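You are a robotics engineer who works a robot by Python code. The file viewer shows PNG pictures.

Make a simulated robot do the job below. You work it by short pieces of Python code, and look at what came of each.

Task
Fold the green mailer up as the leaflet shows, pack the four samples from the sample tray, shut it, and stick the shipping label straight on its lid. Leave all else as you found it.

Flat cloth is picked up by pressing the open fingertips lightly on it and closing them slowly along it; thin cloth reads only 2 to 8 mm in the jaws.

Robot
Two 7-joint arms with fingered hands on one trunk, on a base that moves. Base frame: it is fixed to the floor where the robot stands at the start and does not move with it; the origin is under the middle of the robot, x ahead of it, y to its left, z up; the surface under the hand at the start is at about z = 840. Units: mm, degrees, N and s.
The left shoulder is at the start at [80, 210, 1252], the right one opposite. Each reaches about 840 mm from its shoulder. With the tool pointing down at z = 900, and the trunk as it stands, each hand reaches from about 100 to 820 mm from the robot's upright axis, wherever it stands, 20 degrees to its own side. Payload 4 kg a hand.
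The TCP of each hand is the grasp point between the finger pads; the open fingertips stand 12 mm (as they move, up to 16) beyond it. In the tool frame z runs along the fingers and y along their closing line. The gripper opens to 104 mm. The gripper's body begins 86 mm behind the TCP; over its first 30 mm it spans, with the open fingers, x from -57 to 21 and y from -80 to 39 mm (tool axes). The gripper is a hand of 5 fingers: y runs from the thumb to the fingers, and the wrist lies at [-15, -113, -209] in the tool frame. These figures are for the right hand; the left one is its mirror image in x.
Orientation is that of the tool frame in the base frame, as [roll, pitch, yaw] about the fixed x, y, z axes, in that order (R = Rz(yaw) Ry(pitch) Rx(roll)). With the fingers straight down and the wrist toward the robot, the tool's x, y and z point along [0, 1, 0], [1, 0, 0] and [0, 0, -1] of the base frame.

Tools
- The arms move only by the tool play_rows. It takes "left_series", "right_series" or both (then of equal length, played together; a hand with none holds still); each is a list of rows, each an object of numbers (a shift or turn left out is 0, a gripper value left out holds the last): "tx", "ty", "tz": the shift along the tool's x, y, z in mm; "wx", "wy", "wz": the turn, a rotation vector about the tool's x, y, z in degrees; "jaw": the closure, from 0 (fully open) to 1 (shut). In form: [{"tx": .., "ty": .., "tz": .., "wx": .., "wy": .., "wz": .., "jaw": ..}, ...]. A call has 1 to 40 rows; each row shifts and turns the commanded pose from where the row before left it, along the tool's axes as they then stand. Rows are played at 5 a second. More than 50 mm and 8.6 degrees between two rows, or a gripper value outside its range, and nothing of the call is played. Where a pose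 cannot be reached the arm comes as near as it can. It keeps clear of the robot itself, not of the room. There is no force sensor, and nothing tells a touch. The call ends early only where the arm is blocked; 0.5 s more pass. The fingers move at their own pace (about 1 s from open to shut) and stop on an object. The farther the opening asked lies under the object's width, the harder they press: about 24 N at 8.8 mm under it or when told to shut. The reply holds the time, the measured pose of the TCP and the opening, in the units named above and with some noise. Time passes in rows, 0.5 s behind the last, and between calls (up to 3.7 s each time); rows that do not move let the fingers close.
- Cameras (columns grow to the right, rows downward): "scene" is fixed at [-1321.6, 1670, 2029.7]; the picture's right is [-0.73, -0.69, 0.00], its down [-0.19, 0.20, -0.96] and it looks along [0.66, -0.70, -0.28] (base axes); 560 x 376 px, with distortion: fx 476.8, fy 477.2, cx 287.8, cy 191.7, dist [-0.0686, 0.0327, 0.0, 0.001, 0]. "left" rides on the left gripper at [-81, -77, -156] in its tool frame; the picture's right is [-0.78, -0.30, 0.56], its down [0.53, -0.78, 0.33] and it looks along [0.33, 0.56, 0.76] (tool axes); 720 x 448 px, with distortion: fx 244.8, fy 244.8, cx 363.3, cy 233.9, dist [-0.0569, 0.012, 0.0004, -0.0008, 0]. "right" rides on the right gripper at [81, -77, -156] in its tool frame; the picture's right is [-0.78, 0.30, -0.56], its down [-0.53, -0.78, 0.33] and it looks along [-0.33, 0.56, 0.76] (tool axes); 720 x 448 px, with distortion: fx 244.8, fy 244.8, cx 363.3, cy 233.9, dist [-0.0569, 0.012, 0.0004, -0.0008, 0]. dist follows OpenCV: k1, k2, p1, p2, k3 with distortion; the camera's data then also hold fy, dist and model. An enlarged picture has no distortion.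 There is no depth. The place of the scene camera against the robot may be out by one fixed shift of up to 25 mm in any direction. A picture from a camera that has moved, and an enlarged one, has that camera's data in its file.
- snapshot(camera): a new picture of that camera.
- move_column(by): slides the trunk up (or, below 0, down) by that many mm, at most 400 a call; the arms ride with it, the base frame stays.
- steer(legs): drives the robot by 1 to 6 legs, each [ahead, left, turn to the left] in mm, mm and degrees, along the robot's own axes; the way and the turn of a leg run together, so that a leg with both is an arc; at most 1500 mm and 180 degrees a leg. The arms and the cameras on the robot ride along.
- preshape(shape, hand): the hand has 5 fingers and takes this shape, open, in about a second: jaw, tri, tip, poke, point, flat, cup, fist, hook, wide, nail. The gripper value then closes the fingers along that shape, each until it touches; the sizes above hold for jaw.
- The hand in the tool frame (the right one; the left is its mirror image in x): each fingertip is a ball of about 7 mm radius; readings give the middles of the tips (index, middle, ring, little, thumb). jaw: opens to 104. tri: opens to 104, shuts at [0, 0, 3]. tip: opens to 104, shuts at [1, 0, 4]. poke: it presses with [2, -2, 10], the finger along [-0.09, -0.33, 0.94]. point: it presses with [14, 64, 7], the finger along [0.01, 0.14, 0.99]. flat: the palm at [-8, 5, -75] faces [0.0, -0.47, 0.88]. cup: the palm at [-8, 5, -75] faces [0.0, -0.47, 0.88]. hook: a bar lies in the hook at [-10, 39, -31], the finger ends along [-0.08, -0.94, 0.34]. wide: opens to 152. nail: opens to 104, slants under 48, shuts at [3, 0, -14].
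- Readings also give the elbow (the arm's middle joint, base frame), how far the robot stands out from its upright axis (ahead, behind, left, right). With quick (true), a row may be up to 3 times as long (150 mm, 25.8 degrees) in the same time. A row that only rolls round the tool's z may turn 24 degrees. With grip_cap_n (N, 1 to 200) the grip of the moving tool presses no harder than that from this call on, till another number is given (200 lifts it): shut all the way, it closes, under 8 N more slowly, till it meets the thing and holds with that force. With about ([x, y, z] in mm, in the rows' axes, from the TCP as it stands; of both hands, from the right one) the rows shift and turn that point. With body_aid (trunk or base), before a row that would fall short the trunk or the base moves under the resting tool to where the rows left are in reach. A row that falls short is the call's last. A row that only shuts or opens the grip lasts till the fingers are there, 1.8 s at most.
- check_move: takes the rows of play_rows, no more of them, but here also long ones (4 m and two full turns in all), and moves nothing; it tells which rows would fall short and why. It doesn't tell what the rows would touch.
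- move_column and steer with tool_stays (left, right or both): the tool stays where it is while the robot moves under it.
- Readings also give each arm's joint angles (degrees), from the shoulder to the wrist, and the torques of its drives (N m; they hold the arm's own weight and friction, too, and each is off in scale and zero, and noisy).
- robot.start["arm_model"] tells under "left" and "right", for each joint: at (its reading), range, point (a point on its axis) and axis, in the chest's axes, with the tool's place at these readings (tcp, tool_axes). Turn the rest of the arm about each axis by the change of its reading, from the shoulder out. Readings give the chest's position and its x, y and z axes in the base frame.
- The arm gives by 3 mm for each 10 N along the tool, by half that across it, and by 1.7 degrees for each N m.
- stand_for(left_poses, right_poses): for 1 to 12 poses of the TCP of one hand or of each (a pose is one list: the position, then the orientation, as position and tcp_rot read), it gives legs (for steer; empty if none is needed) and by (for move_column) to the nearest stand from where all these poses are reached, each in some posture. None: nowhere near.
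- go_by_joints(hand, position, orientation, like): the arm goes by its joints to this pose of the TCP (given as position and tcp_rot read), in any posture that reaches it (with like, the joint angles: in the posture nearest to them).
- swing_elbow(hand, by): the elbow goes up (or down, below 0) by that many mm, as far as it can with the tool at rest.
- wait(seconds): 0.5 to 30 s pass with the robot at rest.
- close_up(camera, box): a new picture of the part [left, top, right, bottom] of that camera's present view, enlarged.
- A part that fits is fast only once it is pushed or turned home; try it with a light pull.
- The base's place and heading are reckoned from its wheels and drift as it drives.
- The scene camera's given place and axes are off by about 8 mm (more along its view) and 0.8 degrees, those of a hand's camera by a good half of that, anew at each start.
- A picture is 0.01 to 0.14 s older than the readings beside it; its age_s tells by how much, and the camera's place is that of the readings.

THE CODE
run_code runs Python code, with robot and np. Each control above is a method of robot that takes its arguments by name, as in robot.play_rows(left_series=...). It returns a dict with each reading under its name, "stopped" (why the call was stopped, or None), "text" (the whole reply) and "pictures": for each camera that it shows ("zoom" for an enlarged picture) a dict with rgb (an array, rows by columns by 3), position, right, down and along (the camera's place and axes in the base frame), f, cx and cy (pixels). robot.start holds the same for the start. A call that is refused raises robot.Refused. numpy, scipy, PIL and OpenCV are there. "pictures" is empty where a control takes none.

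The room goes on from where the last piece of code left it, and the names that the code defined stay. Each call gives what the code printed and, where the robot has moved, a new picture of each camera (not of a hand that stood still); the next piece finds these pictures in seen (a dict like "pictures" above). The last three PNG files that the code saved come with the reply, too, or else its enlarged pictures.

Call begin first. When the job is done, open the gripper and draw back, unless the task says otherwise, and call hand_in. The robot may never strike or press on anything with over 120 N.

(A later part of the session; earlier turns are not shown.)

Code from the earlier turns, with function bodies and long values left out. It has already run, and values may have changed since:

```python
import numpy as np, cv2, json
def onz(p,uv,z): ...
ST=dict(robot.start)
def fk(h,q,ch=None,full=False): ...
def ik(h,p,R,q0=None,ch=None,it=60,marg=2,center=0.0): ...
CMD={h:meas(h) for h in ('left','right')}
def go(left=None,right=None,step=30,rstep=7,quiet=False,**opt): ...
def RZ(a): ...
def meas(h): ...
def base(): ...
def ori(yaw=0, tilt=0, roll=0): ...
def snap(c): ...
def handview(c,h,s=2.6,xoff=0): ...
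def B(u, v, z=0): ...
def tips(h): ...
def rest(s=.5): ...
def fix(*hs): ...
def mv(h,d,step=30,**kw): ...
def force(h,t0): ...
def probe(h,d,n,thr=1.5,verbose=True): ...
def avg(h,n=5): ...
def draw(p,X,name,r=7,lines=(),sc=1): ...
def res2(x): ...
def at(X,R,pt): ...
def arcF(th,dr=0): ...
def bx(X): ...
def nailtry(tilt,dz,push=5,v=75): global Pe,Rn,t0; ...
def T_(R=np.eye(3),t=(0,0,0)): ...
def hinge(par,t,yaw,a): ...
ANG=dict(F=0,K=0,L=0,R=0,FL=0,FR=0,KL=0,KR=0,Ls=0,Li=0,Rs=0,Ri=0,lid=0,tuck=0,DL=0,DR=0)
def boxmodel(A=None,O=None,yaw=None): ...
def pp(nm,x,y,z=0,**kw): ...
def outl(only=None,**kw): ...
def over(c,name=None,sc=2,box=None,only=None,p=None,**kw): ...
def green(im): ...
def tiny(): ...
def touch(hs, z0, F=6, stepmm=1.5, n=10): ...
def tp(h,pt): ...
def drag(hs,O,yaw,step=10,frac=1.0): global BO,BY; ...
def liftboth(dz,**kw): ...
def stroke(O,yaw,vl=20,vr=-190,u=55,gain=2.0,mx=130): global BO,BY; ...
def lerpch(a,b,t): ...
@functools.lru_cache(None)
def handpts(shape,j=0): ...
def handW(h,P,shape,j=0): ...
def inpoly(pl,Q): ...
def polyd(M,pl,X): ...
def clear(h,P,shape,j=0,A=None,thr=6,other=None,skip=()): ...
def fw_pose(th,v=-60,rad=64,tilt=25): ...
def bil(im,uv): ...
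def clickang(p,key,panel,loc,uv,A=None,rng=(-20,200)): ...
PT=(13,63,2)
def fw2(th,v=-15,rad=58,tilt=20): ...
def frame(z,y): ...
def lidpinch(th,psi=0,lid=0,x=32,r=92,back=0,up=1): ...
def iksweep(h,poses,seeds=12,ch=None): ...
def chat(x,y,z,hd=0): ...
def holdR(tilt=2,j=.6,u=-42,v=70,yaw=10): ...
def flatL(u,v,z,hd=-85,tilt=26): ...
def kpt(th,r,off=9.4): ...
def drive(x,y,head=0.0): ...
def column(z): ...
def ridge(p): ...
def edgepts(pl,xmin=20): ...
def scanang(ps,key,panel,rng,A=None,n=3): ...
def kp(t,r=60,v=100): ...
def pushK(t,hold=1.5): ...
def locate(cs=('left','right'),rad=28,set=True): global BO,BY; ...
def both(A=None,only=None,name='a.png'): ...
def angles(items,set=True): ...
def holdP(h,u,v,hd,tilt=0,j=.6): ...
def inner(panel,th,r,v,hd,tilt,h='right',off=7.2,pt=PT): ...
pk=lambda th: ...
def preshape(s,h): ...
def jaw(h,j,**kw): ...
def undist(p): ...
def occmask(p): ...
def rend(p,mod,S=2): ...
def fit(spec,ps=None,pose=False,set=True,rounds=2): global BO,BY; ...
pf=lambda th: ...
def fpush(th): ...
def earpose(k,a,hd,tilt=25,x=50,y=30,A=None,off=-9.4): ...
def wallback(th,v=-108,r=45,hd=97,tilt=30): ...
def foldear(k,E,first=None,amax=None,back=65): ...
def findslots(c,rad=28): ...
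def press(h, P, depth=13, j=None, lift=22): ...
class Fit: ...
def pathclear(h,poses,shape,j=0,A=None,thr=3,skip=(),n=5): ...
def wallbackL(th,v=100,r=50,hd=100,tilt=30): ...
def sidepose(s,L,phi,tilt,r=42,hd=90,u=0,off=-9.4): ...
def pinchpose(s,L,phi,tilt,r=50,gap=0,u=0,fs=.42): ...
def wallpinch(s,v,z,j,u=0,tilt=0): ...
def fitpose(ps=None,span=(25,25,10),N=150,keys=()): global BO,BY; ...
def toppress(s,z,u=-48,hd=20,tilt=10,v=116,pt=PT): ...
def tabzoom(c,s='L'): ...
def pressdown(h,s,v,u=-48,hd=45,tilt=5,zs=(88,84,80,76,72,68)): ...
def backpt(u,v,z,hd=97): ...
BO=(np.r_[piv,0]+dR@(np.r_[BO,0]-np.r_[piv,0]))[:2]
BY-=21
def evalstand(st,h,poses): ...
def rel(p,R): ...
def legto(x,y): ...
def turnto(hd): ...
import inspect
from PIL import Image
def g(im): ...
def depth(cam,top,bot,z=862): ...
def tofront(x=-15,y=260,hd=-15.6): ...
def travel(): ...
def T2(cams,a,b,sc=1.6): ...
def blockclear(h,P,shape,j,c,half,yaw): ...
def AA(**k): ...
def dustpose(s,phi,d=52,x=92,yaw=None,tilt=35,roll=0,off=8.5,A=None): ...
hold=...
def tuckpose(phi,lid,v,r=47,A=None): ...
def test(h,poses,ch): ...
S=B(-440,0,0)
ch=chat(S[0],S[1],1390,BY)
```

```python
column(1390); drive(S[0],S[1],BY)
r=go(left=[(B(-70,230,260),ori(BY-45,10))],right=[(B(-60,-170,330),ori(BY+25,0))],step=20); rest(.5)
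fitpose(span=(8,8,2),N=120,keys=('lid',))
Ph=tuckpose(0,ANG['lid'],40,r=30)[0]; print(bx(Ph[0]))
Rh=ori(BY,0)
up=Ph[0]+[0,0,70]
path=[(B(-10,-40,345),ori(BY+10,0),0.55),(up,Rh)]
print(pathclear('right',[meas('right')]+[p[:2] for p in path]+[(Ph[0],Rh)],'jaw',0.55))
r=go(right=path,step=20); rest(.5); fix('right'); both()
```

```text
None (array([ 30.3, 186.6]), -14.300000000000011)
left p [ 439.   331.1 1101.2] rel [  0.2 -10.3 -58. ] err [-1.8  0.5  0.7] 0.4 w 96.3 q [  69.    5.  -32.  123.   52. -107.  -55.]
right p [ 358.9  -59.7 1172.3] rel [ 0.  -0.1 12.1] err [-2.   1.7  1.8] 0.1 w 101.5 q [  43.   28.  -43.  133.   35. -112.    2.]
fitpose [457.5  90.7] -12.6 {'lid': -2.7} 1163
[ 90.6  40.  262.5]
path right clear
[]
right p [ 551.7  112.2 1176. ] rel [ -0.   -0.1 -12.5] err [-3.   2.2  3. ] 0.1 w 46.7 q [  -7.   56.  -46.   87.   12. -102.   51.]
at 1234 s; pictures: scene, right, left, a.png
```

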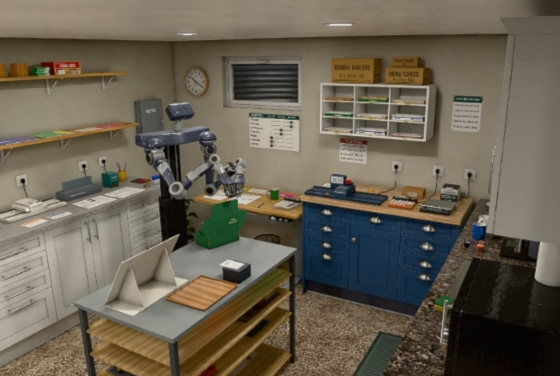

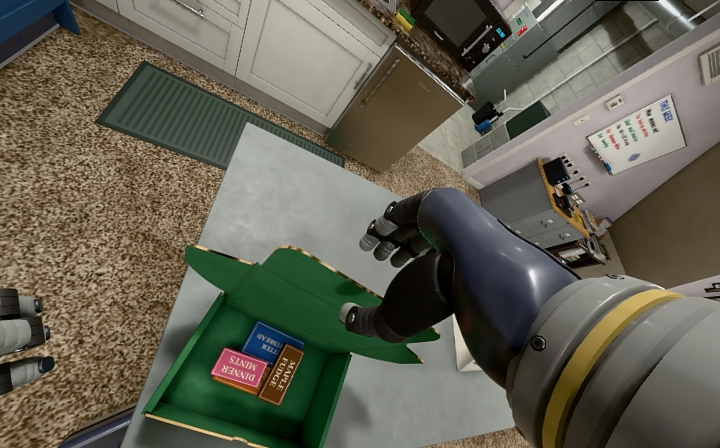

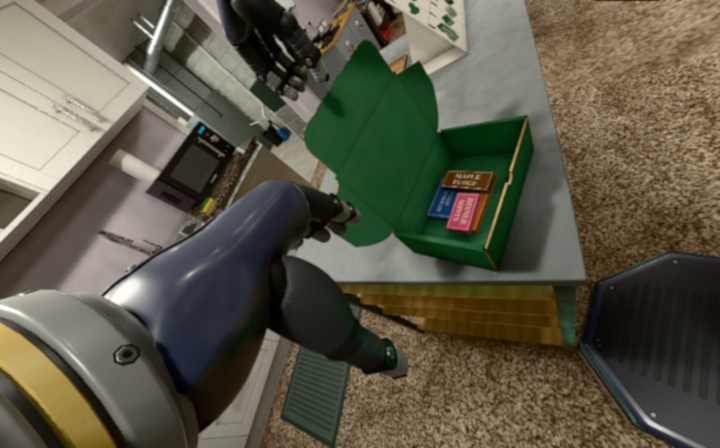

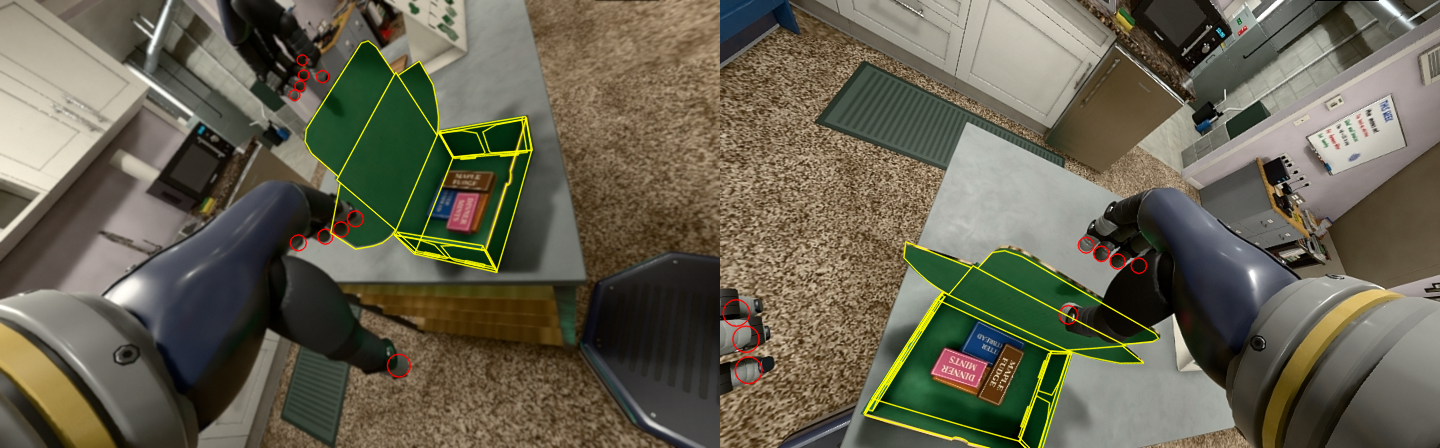

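```python
r=go(right=[(Ph[0]+Rh[:,1]*1.0,Rh)],step=12); rest(.5); fix('right')
jaw('right',1.0,grip_cap_n=20); rest(.6); print(bx(tips('right')))
preshape('point','left')
def dp(s,phi,**k):
    yaw=np.interp(phi,[0,45,135],[-80,-80,-40]); kw=dict(d=55,x=97,yaw=yaw,tilt=20); kw.update(k)
    return dustpose(s,phi,**kw)[0]
P0=dp(1,0,off=22)
Uv=B(0,1,0)-B(0,0,0); Uu=B(1,0,0)-B(0,0,0); Uz=np.array([0,0,1.])
path=[(P0[0]+Uv*55-Uu*70+Uz*20,P0[1]),(P0[0]+Uv*55,P0[1]),P0]
print(pathclear('left',[meas('left')]+path,'point',0)); print(test('left',path,None))
r=go(left=path,step=20); rest(.5); fix('left'); both()
```

```text
right p [ 557.8  109.7 1102.1] rel [  0.1   0.  -12.9] err [ 2.1 -0.  -0.9] 0.3 w 46.7 q [ -5.  47. -50.  84.   6. -92.  52.]
[[ 93.4  49.  259.7]
 [ 92.   28.4 260. ]
 [ 92.4  10.4 263.9]
 [ 93.3  -4.3 275.8]
 [ 80.   40.1 259.8]]
path left clear
[]
[(array([  54.,   38.,  -36.,   61.,   78., -102.,  -94.]), 0.1), (array([  42.,   50.,  -34.,   36.,   81.,  -94., -103.]), 0.0), (array([ 40.,  44., -35.,  46.,  81., -90., -96.]), 0.1)]
left p [608.9 288.2 997.5] rel [  0.  -20.2 -92.6] err [-4.6  0.6  0.8] 0.2 w 0.0 q [ 40.  43. -33.  48.  79. -91. -96.]
at 1250 s; pictures: scene, right, left, a.png
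```

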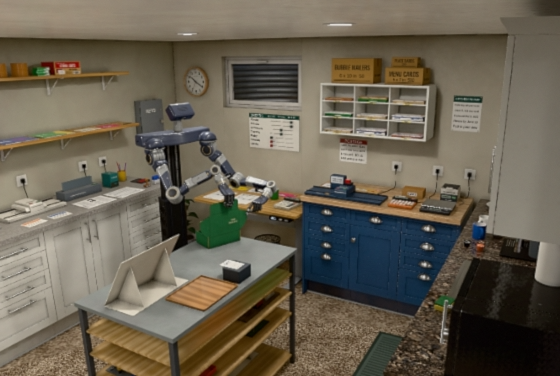

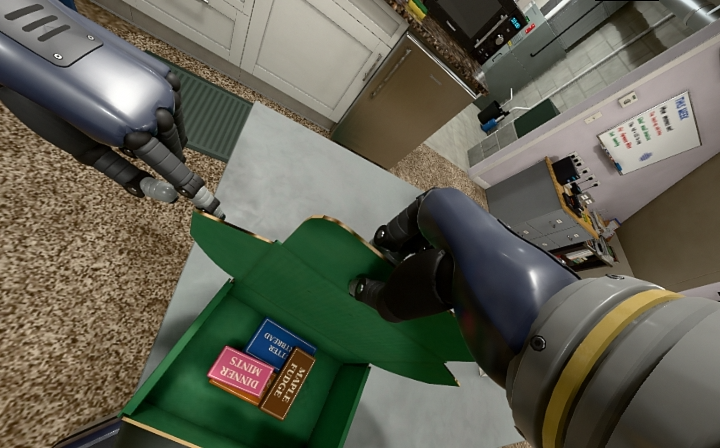

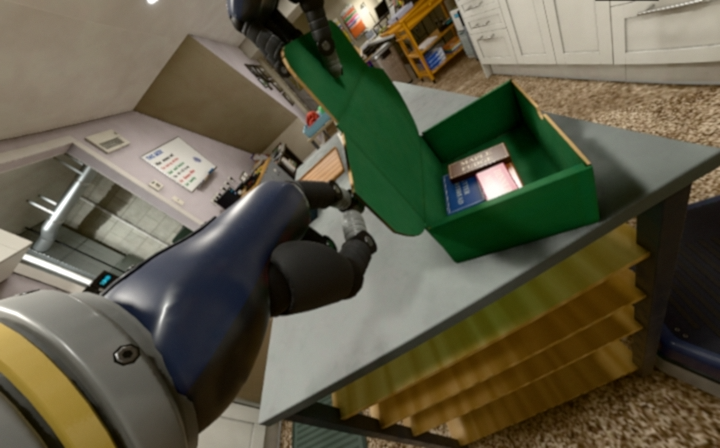

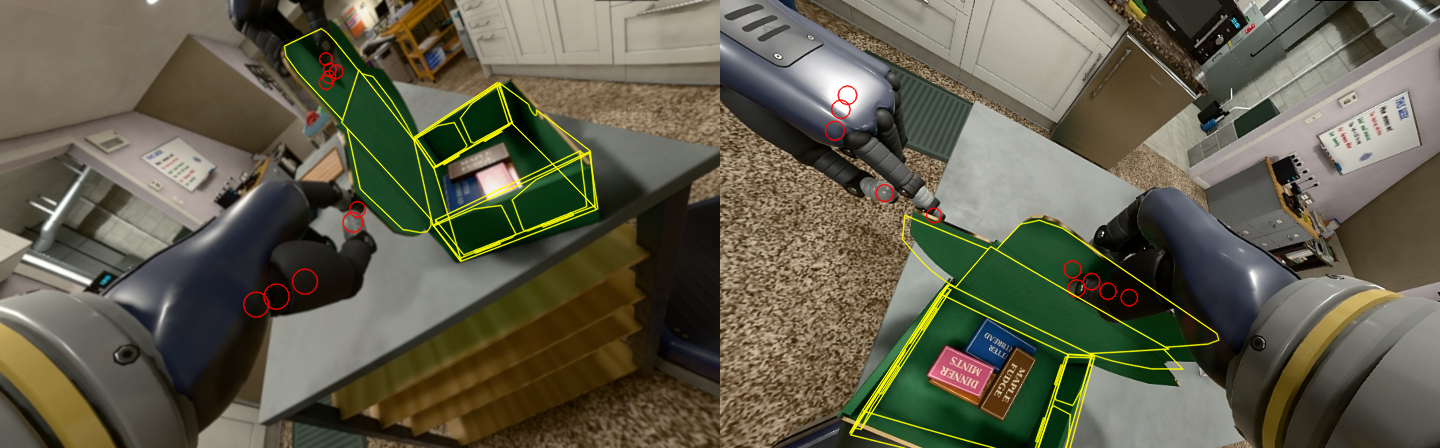

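```python
fitpose(span=(12,12,8),N=250,keys=('lid','tuck')); fitpose(span=(4,4,2),N=150,keys=('lid','tuck','DL','DR')); both(); print(bx(tips('right')), bx(tips('left')))
```

```text
fitpose [458.9  99.4] -17.7 {'lid': 0.1, 'tuck': -3.4} 1211
fitpose [459.4  99.4] -18.0 {'lid': -0.1, 'tuck': -2.4, 'DL': 5.4, 'DR': -0.2} 1225
[[ 91.2  47.9 256.8]
 [ 92.6  28.  257.6]
 [ 92.4  12.2 261.7]
 [ 93.9  -3.1 271.7]
 [ 79.5  37.9 257.2]] [[ 92.4 166.2 176.8]
 [ 90.1 254.7 205.9]
 [104.9 263.4 211.2]
 [116.1 268.1 215.4]
 [ 77.5 202.4 191.8]]
at 1250 s; pictures: a.png
```

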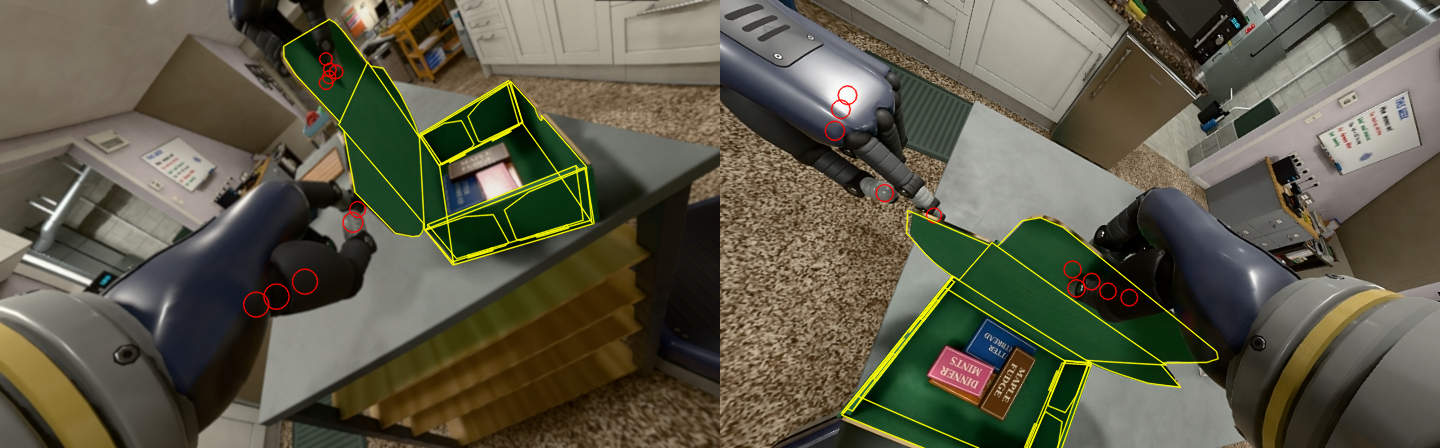

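```python
path=[dp(1,p) for p in (5,15,25,35,45,55,63,70)]
r=go(left=path,step=5,rstep=3); rest(.5)
ANG['DL']=70
fitpose(span=(10,10,6),N=200,keys=('lid','tuck','DL')); both(); print(bx(tips('right')), bx(tips('left'))[0])
```

```text
left p [543.1 282.3 999.9] rel [ -0.1 -20.3 -86.9] err [1.4 2.2 0.4] 0.3 w 96.0 q [ 50.  26. -35.  73.  72. -92. -86.]
fitpose [449.9  96.3] -15.0 {'lid': -1.9, 'tuck': -6.7, 'DL': 60.4} 1147
[[101.6  44.5 256.5]
 [102.2  29.7 256. ]
 [101.8  11.8 260.5]
 [103.7  -2.9 272.9]
 [ 89.5  37.8 257.2]] [ 46.9 143.3 181.7]
at 1254 s; pictures: scene, left, a.png
```

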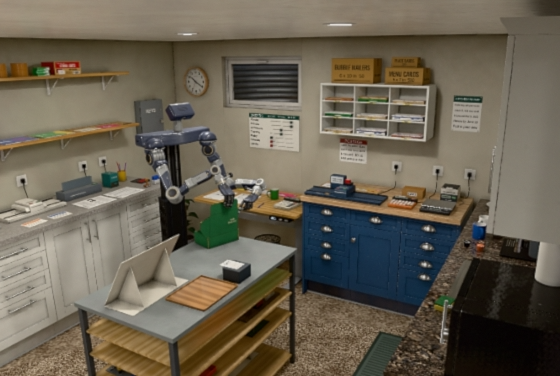

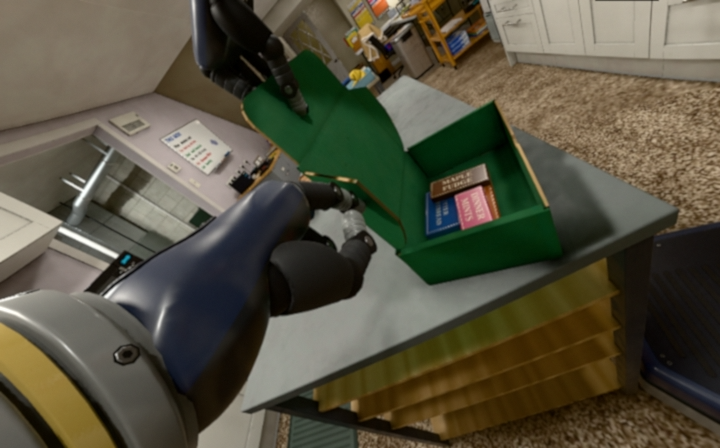

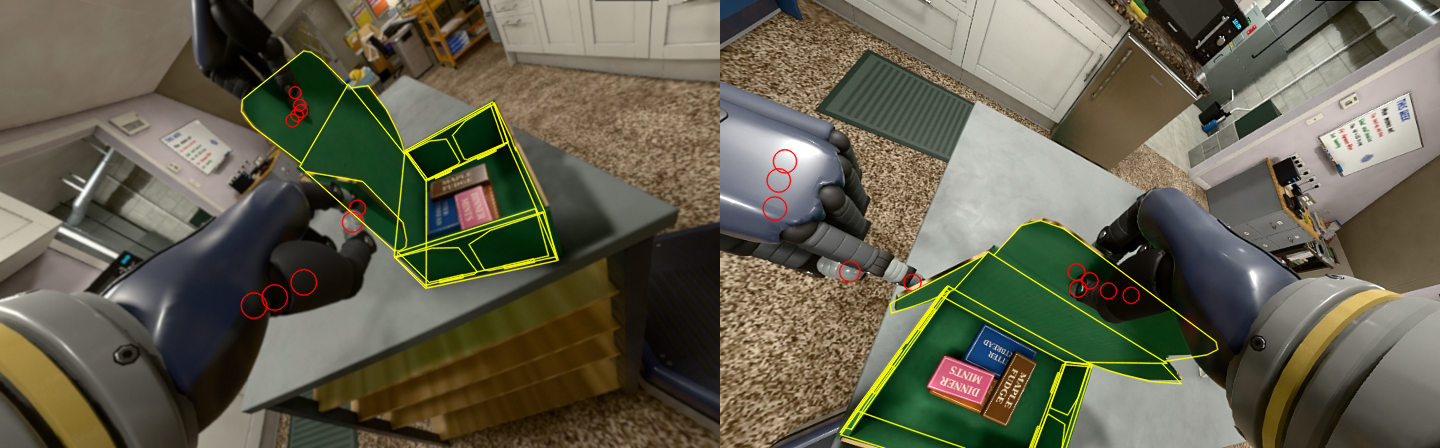

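```python
path=[dp(1,p) for p in (68,78,88,98,108)]
r=go(left=path,step=5,rstep=3); rest(.5)
ANG['DL']=100
fitpose(span=(10,10,6),N=200,keys=('lid','tuck','DL')); both(); print(bx(tips('right')), bx(tips('left'))[0])
```

```text
left p [ 492.8  248.  1001.9] rel [  0.  -20.1 -67. ] err [0.4 1.3 0.7] 0.1 w 95.9 q [ 57.   1. -34.  99.  56. -83. -74.]
fitpose [450.4  98.9] -16.2 {'lid': -2.3, 'tuck': -4.2, 'DL': 98.3} 1388
[[101.1  46.4 256.2]
 [101.8  29.  256. ]
 [101.1  10.3 260.8]
 [101.6  -3.  272.8]
 [ 88.8  38.8 257.7]] [ 25.2 100.7 183.2]
at 1258 s; pictures: scene, left, a.png
```

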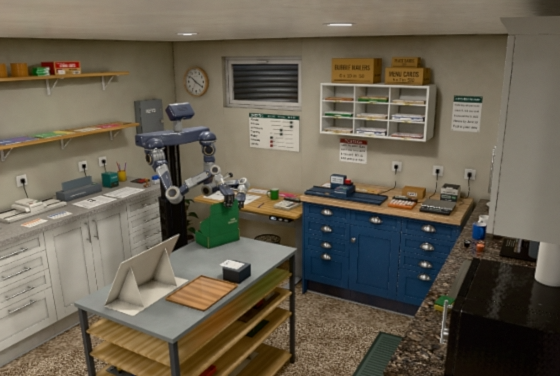

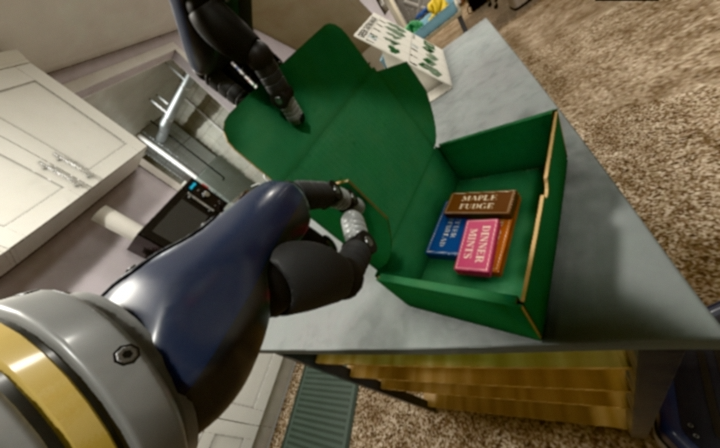

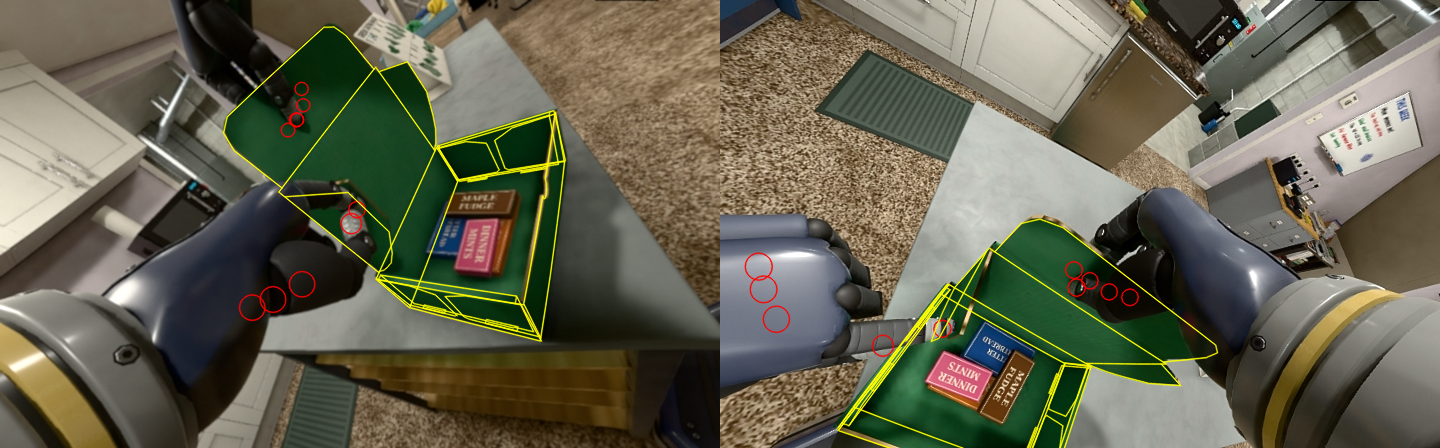

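```python
path=[dp(1,p) for p in (115,123,130,137)]
r=go(left=path,step=5,rstep=3); rest(.8)
ANG['DL']=137
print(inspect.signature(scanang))
fitpose(span=(6,6,4),N=200,keys=('lid','tuck','DL')); both(name='a.png'); print(bx(tips('right')), bx(tips('left'))[0])
path=[dp(1,p) for p in (125,110,95)]+[dp(1,85,off=30)]
r=go(left=path,step=6,rstep=3); rest(.8)
ANG['DL']=97
fitpose(span=(6,6,4),N=200,keys=('lid','tuck','DL')); both(name='b.png')
```

```text
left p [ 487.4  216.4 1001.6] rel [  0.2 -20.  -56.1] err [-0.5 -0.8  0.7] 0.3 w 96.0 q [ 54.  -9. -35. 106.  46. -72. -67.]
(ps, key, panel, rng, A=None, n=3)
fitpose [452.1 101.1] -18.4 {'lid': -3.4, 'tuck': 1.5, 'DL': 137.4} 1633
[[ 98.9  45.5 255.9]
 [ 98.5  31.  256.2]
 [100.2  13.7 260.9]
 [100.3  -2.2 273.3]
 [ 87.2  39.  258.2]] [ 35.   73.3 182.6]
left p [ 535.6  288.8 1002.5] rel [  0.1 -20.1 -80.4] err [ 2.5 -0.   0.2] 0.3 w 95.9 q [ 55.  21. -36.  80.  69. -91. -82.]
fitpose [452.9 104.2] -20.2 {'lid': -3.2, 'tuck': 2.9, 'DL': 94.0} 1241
at 1265 s; pictures: scene, left, a.png, b.png
```

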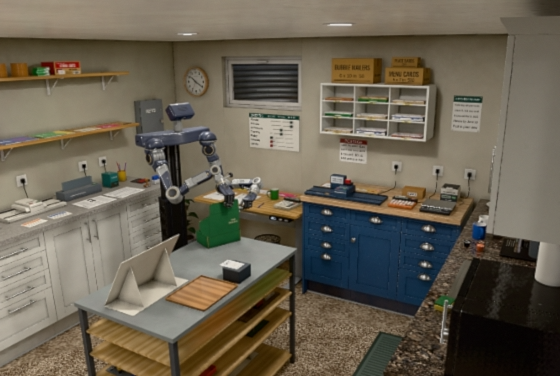

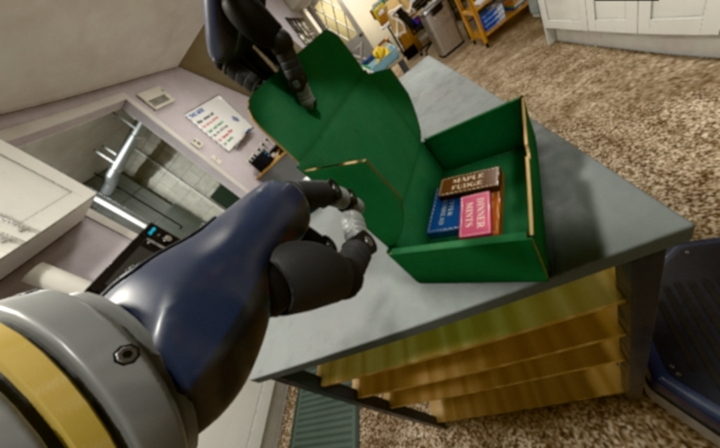

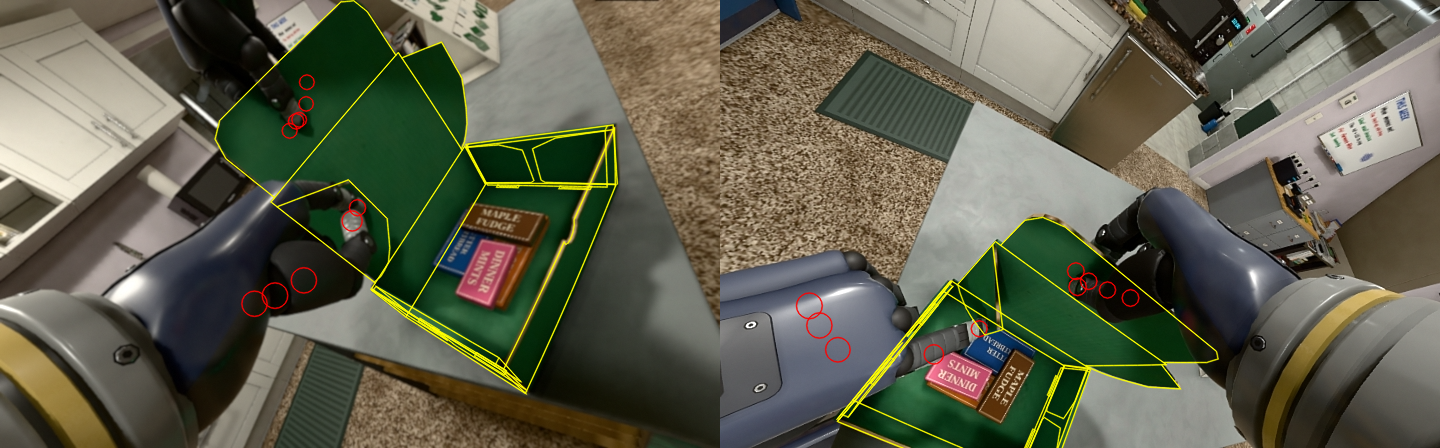

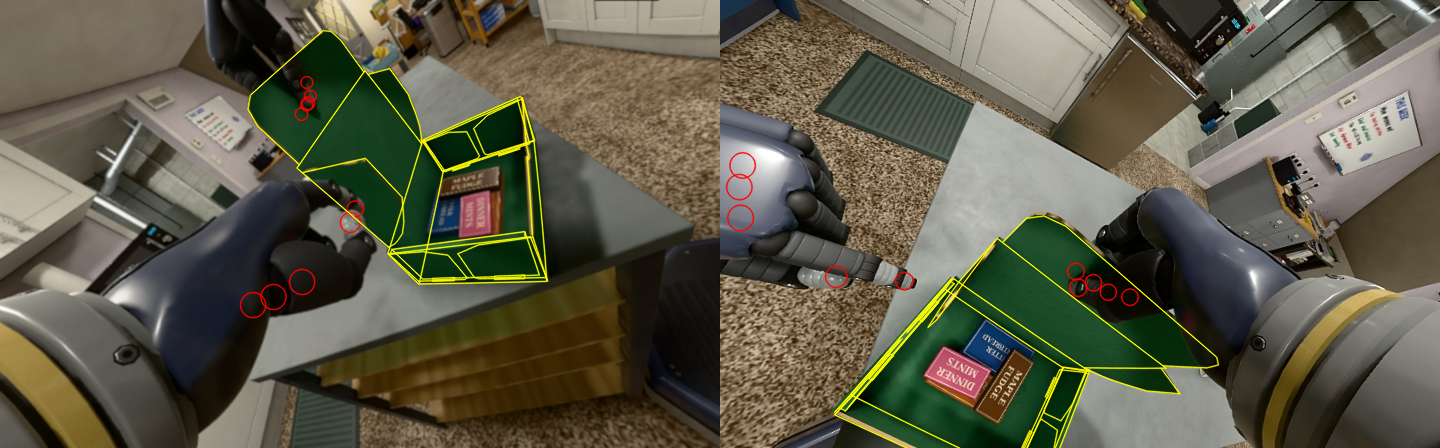

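```python
Rf_=ori(BY-60,15)
def wallP(u,v,z): return at(B(u,v,z),Rf_,tp('left',PT))
path=[wallP(-15,165,110),wallP(-15,140,40),wallP(-15,128.5,40)]
print(pathclear('left',[meas('left')]+path,'point',0)); print(test('left',path,None))
def rigid(P,O0,y0,O1,y1,t):
    O=np.r_[O0+(O1-O0)*t,0]; Rz=RZ((y1-y0)*t)
    return (O+Rz@(P[0]-np.r_[O0,0]),Rz@P[1])
O1=np.array([470,25.]); y1=-3
PLs=[rigid(path[-1],BO,BY,O1,y1,t) for t in np.linspace(0.1,1,10)]
PRs=[rigid(CMD['right'][:2],BO,BY,O1,y1,t) for t in np.linspace(0.1,1,10)]
print(test('left',PLs[::3],None)); print(test('right',PRs[::3],None)); print(CMD['right'])
```

```text
path left [3.4] L:index3:1; [3.5] FL:index3:1 L:index3:-1
['[3.4] L:index3:1', '[3.5] FL:index3:1 L:index3:-1']
[(array([ 63.,  14., -37.,  78.,  60., -92., -93.]), 0.2), (array([  61.,   12.,  -38.,   67.,   60.,  -82., -102.]), 0.0), (array([  61.,   10.,  -39.,   68.,   59.,  -82., -101.]), 0.0)]
[(array([  61.,    8.,  -38.,   71.,   58.,  -81., -100.]), 0.0), (array([ 63.,   1., -38.,  76.,  54., -77., -97.]), 0.0), (array([ 63.,  -7., -38.,  82.,  50., -73., -95.]), 0.0), (array([ 63., -14., -37.,  86.,  46., -67., -93.]), 0.0)]
[(array([ -3.,  48., -51.,  85.,   8., -91.,  51.]), 0.1), (array([  1.,  47., -51.,  86.,  12., -88.,  43.]), 0.0), (array([  5.,  47., -51.,  87.,  15., -85.,  36.]), 0.0), (array([  8.,  46., -51.,  87.,  20., -82.,  28.]), 0.0)]
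(array([ 555.7,  109.7, 1103. ]), array([[ 0.2,  1. ,  0. ],
       [ 1. , -0.2, -0. ],
       [ 0. ,  0. , -1. ]]))
at 1265 s; pictures: none, as the robot has not moved
```

```python
r=go(left=path[:2],step=15); rest(.5); fix('left'); r=go(left=path[2:],step=4)
r=go(left=PLs,right=PRs,step=5,rstep=2); rest(.5)
BO=O1.copy(); BY=y1
P=meas('left'); Uv=B(0,1,0)-B(0,0,0); Uu=B(1,0,0)-B(0,0,0)
r=go(left=[(P[0]+Uv*25,P[1]),(B(-70,240,200),ori(BY-50,10))],step=15); rest(.5)
fitpose(span=(15,15,8),N=250,keys=('lid','tuck')); fitpose(span=(4,4,2),N=150,keys=('lid','tuck','DL','DR')); both()
```

```text
left p [491.7 301.7 867.5] rel [  0.4 -15.1 -80.4] err [ 2.2 -1.9  1.4] 0.4 w 95.9 q [  59.   12.  -36.   67.   60.  -83. -102.]
left p [485.7 295.5 863.7] rel [ -0.3 -15.2 -80.3] err [ 0.1  2.8 -2.4] 0.4 w 95.9 q [  59.   10.  -36.   67.   59.  -82. -102.]
left p [445.  215.6 865.1] rel [ -0.3 -15.3 -62.9] err [-0.5  0.9 -1. ] 0.4 w 95.9 q [ 63. -14. -37.  85.  47. -67. -93.]
right p [ 565.6   60.  1102.2] rel [-0.2  0.3  4.6] err [-1.  -0.6 -0.8] 0.4 w 0.1 q [  8.  46. -50.  87.  19. -83.  28.]
left p [ 412.7  269.8 1039.4] rel [ -0.2  -9.9 -52.8] err [ 0.   1.5 -1.1] 0.3 w 96.1 q [ 63. -19. -33. 126.  34. -92. -66.]
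fitpose [472.2  22.3] -2.8 {'lid': -2.7, 'tuck': 2.5} 1189
fitpose [472.7  22. ] -2.6 {'lid': -2.5, 'tuck': 2.1, 'DL': 91.6, 'DR': 1.8} 1200
at 1280 s; pictures: scene, right, left, a.png
```

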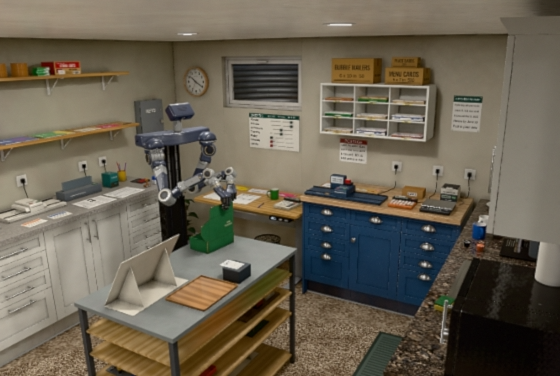

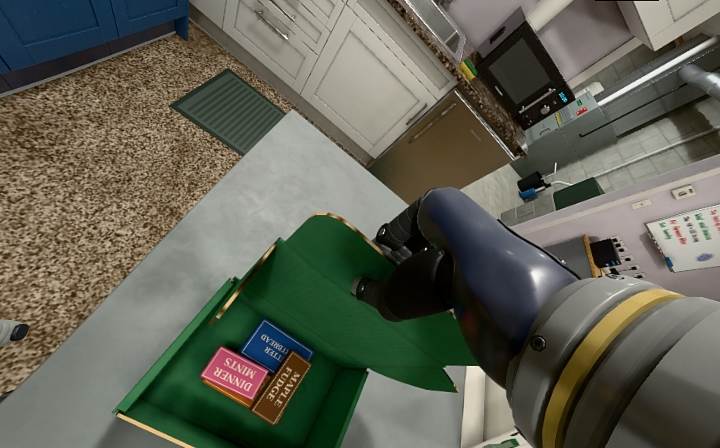

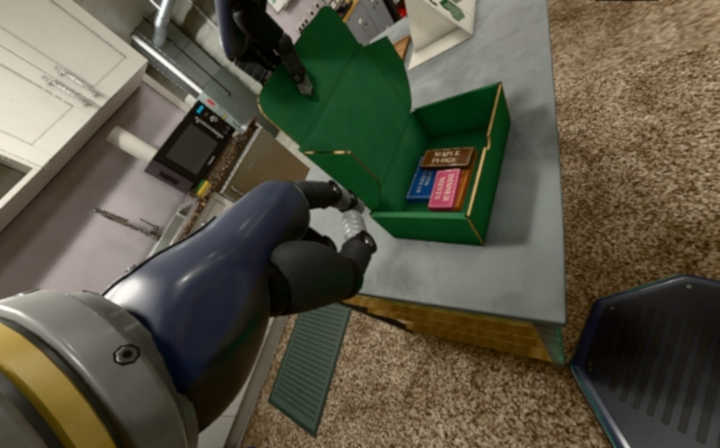

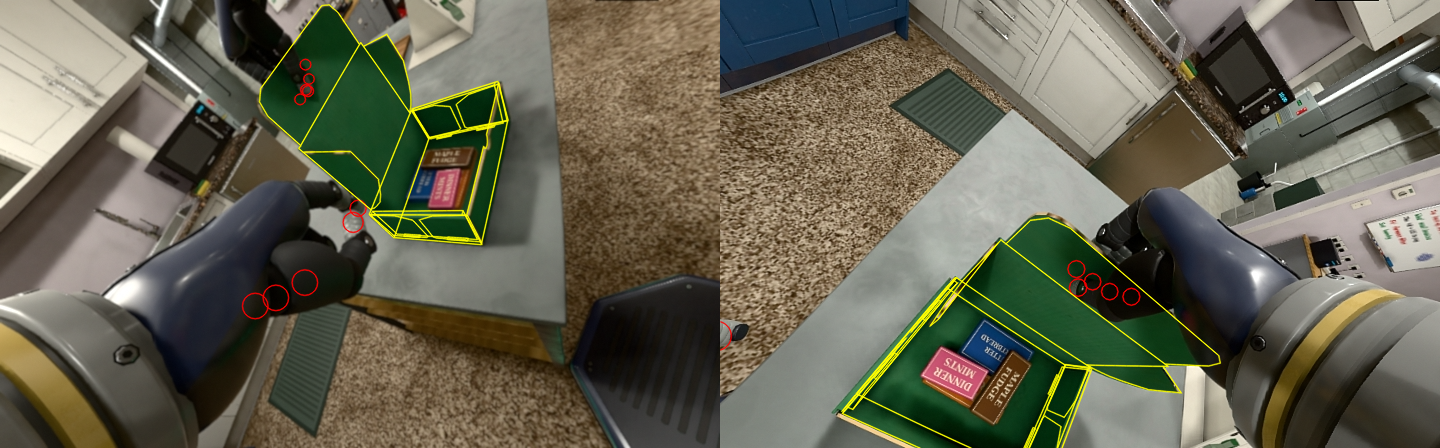

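```python
jaw('right',0.55); rest(.5); P=meas('right')
r=go(right=[(P[0]+[0,0,75],P[1]),(B(-20,0,345),ori(BY+10,0)),(B(-90,-60,330),ori(BY+15,0))],step=20)
r=go(left=[(B(-90,300,330),ori(BY-35,5))],step=20)
drive(33,42,-2.6)
preshape('jaw','left'); 
r=go(left=[(B(-60,170,330),ori(BY-25,0))],right=[(B(-60,-170,330),ori(BY+10,15))],step=20); rest(.5)
fitpose(span=(15,15,4),N=200,keys=('lid','tuck')); both()
LP=[snap('left'),snap('right')]
Image.fromarray(np.hstack([LP[0]['rgb'],LP[1]['rgb']])).save('b.png')
```

```text
right p [ 379.9  -34.  1171.6] rel [ 0.  -0.2 12.4] err [-0.1 -0.2  1.1] 0.2 w 45.1 q [  38.   32.  -47.  130.   33. -109.    9.]
left p [ 397.8  326.7 1167. ] rel [ -0.2  -5.3 -37.5] err [ 1.2  0.9 -3.5] 0.4 w 96.1 q [  64.   11.  -33.  144.   44. -115.  -21.]
None (array([25.2, 33.8]), -2.4000000000000057)
left p [ 419.   194.6 1170.7] rel [ -0.1   0.3 -27.5] err [-1.5  0.   0.2] 0.3 w 98.2 q [  44.   28.  -41.  132.   36. -112.   -0.]
right p [ 405.9 -143.9 1170.4] rel [ -0.1 -14.8   7.6] err [ 0.9  1.2 -0.1] 0.3 w 45.5 q [ 52.   1. -54. 143.   7. -92.  -4.]
fitpose [469.6  27. ] -3.1 {'lid': -3.2, 'tuck': 3.2} 1329
at 1294 s; pictures: scene, right, left, a.png, b.png
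```

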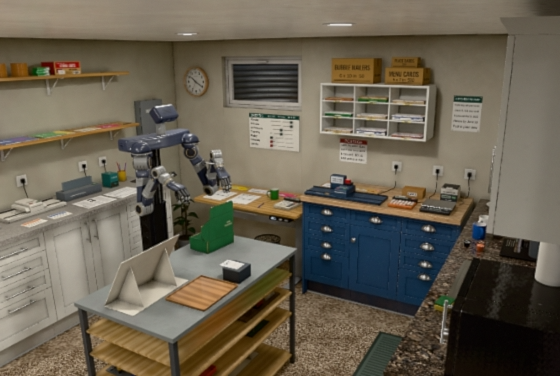

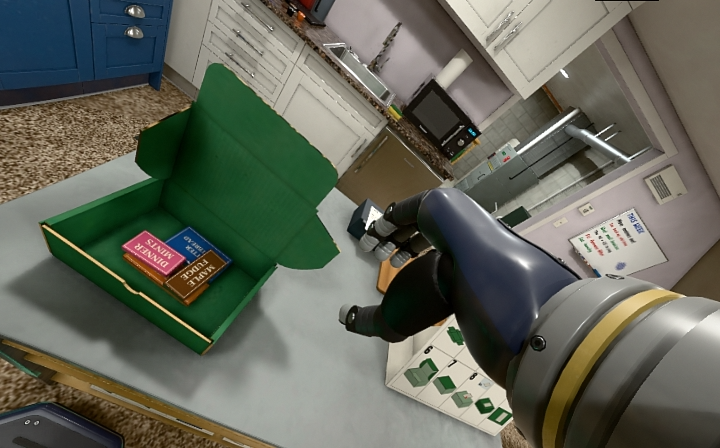

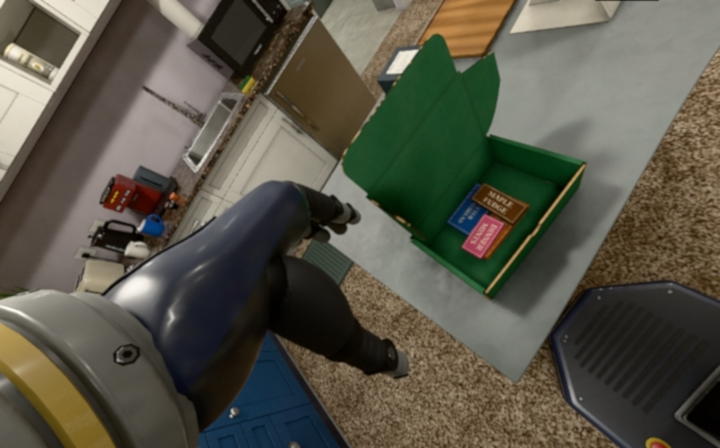

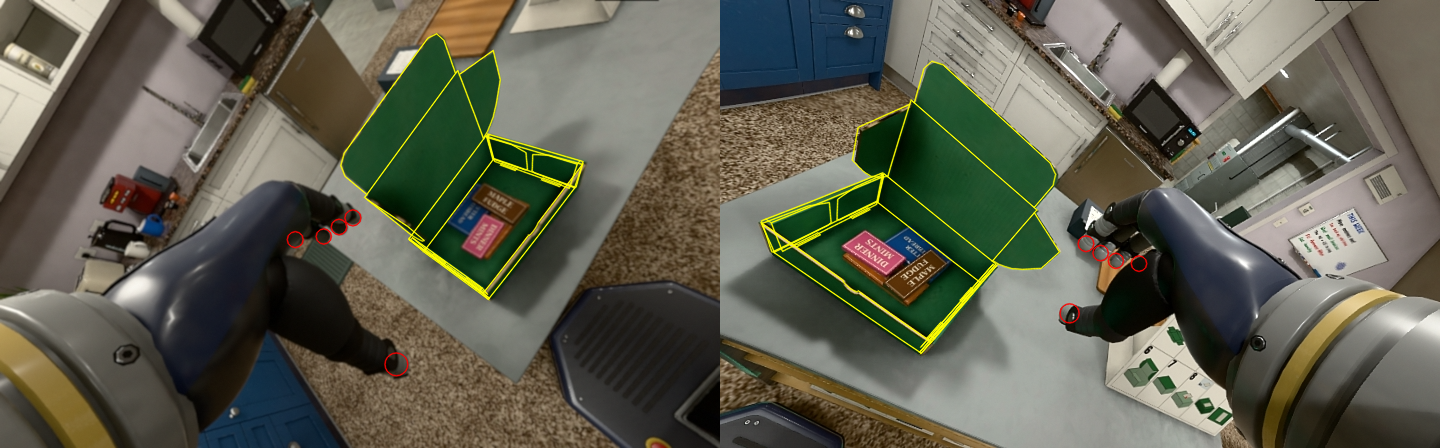

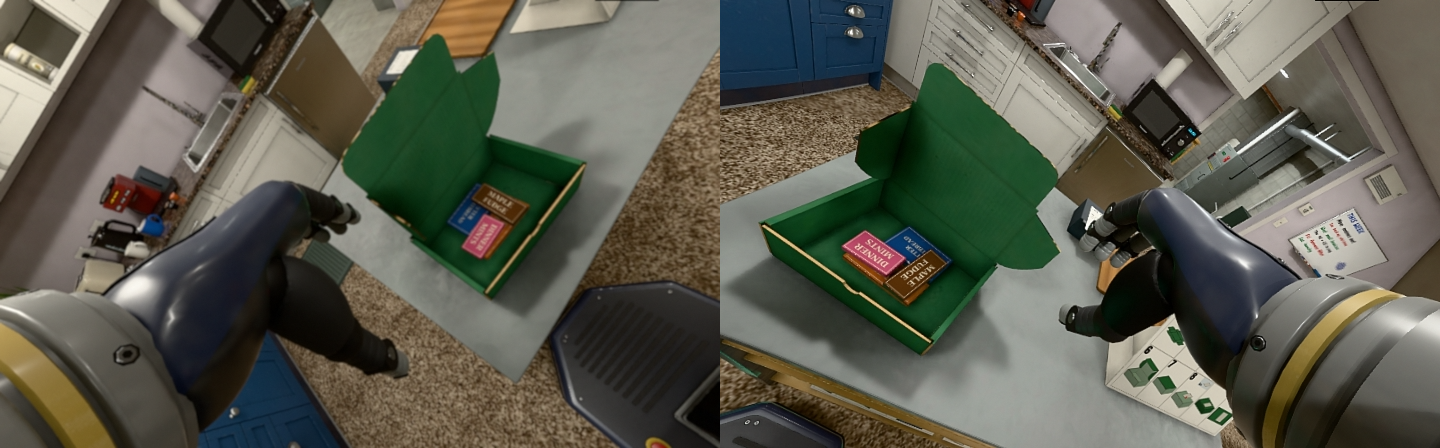

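```python
print(onz(LP[0],(509,33),841),onz(LP[0],(607,22),841),onz(LP[1],(386,384),841))
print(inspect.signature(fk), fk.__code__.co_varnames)
Uv=B(0,1,0)-B(0,0,0); Uu=B(1,0,0)-B(0,0,0)
P0=dp(-1,0,off=24)
path=[(P0[0]-Uv*38-Uu*70+Uz*10,P0[1]),(P0[0]-Uv*38,P0[1]),P0]+[dp(-1,p) for p in (0,45,90,140)]
for P,(q,e) in zip(path,test('right',path,None)):
    w=P[0]+P[1]@np.array([-15,-113,-209.]); print(np.round(P[0]),np.round(w),q,e)
print(fk('right',q))
```

```text
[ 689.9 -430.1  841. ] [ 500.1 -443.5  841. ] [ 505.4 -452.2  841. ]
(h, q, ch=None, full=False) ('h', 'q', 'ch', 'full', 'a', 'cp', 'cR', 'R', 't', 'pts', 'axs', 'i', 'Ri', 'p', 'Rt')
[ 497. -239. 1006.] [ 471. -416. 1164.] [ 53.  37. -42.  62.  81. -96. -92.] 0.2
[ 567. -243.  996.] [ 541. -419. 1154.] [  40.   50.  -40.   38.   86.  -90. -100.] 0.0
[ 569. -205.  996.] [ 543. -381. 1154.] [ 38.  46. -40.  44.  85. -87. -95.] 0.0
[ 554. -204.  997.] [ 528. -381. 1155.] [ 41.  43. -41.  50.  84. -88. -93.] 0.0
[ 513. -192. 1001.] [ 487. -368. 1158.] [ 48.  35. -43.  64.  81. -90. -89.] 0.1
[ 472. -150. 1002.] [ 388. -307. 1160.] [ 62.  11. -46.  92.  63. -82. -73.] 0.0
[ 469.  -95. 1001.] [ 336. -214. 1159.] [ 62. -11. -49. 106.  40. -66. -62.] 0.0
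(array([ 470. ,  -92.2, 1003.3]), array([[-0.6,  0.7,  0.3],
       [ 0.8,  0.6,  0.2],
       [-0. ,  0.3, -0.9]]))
at 1294 s; pictures: none, as the robot has not moved
```

```python
r=go(right=[(B(-70,-230,270),ori(BY+45,10))],step=20)
preshape('point','right')
Xh=pp('tuck',32,-40,0,A=ANG); Rh=ori(BY-7,0); Ph=at(Xh,Rh,np.array([0,-3.,3.5]))
path=[(B(-10,40,345),ori(BY-15,0),0.55),(Ph[0]+[0,0,70],Rh)]
print(pathclear('left',[meas('left')]+[p[:2] for p in path]+[Ph],'jaw',0.55))
r=go(left=path,step=20); rest(.5); fix('left')
r=go(left=[Ph],step=12); rest(.5); fix('left')
jaw('left',1.0,grip_cap_n=20); rest(.6); print(bx(tips('left')))
fitpose(span=(10,10,6),N=200,keys=('lid','tuck')); both()
```

```text
right p [ 386.7 -197.4 1110.5] rel [  0.2 -10.3  42. ] err [-0.5  1.5  0. ] 0.4 w 45.5 q [  67.    7.  -36.  124.   52. -105.  -49.]
path left clear
[]
left p [ 559.5  -18.8 1175.1] rel [  0.1   0.2 -10. ] err [-1.  -0.4  0.2] 0.3 w 46.5 q [ -2.  55. -45.  89.  15. -99.  42.]
left p [ 562.   -16.1 1103.8] rel [ -0.3   0.  -10.1] err [ 1.4  2.3 -1.1] 0.3 w 46.5 q [  1.  45. -49.  87.  10. -89.  42.]
[[ 97.1 -53.8 258.9]
 [ 98.5 -33.6 259.9]
 [ 98.  -16.1 263. ]
 [ 99.2  -0.4 275.7]
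 [ 84.2 -44.5 260.1]]
fitpose [468.5  24. ] -4.0 {'lid': -4.1, 'tuck': 3.6} 1157
at 1308 s; pictures: scene, right, left, a.png
```

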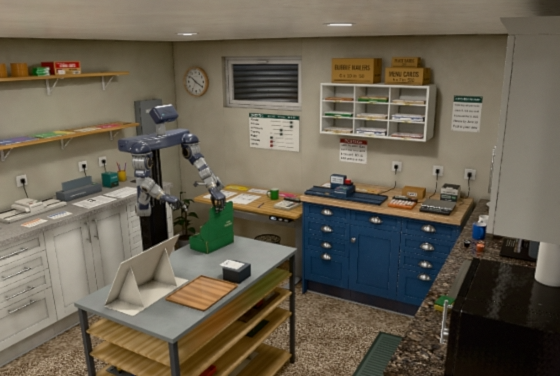

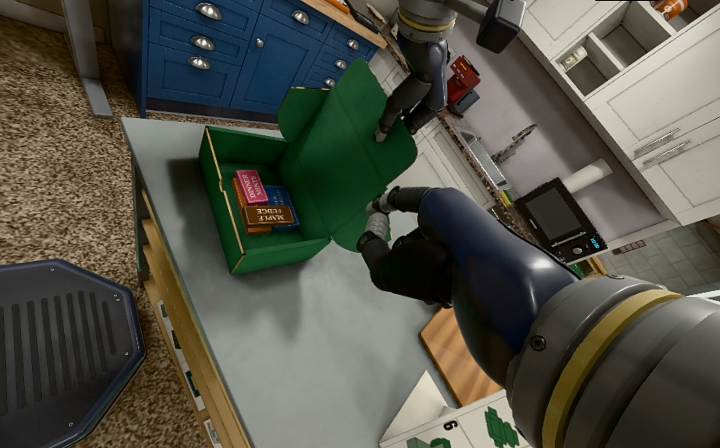

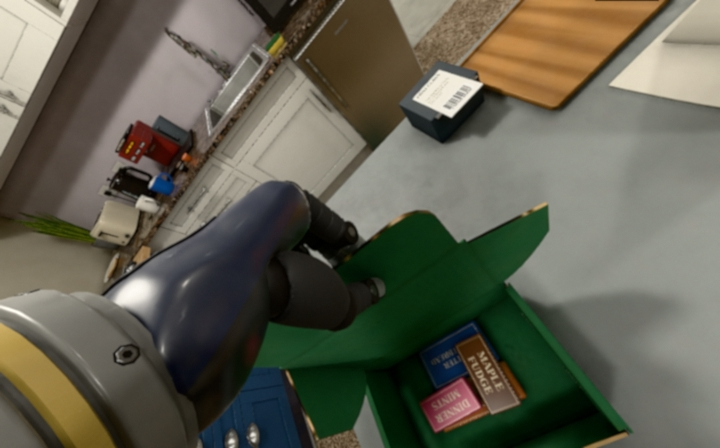

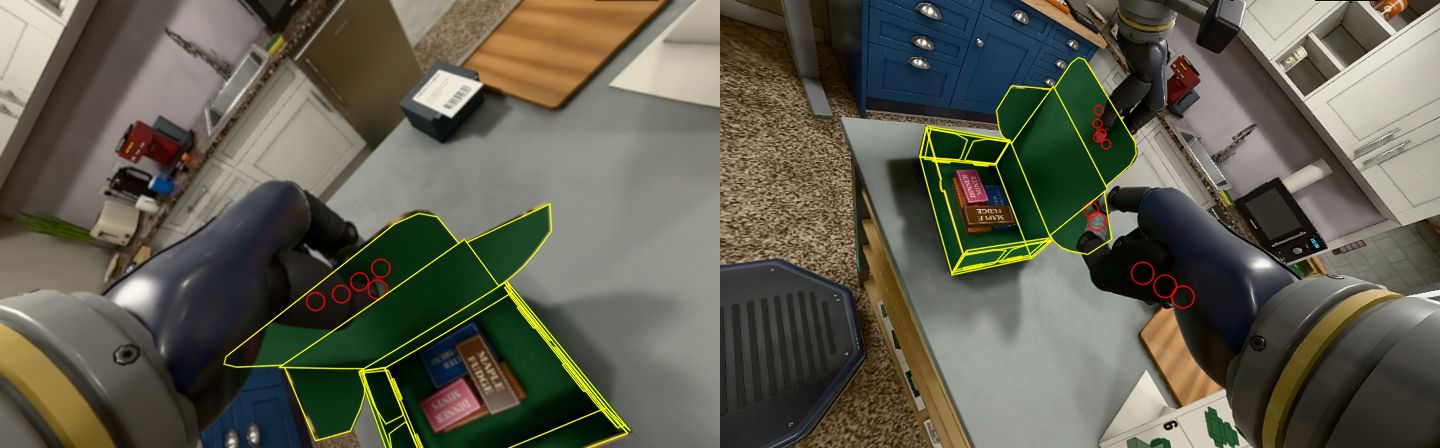

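```python
Uv=B(0,1,0)-B(0,0,0); Uu=B(1,0,0)-B(0,0,0)
P0=dp(-1,0,off=22)
path=[(P0[0]-Uv*38-Uu*70+Uz*10,P0[1]),(P0[0]-Uv*38,P0[1]),P0]
print(pathclear('right',[meas('right')]+path,'point',0))
r=go(right=path,step=15); print(r['bad']); rest(.5); fix('right'); print(ST['right_elbow'])
if not r['bad']:
    r=go(right=[dp(-1,p) for p in (5,15,25,35,45,55,63,70)],step=5,rstep=3); rest(.5)
    ANG['DR']=65
    fitpose(span=(10,10,6),N=200,keys=('lid','tuck','DR')); both(); print(bx(tips('left'))[[0,4]], bx(tips('right'))[0])
```

```text
path right clear
[]
right p [ 565.3 -208.5  994.8] rel [  0.  -19.9  75.9] err [ 1.3  0.9 -1.2] 0.1 w 0.2 q [ 38.  44. -37.  47.  82. -88. -94.]
False
[1109.3, 342.8, 1162.9]
right p [ 483.8 -176.7 1004.5] rel [  0.2 -19.9  64.8] err [-0.1 -1.9  2. ] 0.2 w 0.2 q [ 54.  20. -38.  82.  69. -88. -79.]
fitpose [467.7  36.8] -9.9 {'lid': -5.4, 'tuck': 2.5, 'DR': 62.6} 1111
[[102.9 -46.1 261.2]
 [ 90.4 -39.1 263.1]] [  54.4 -145.9  185.6]
at 1319 s; pictures: scene, right, a.png
```

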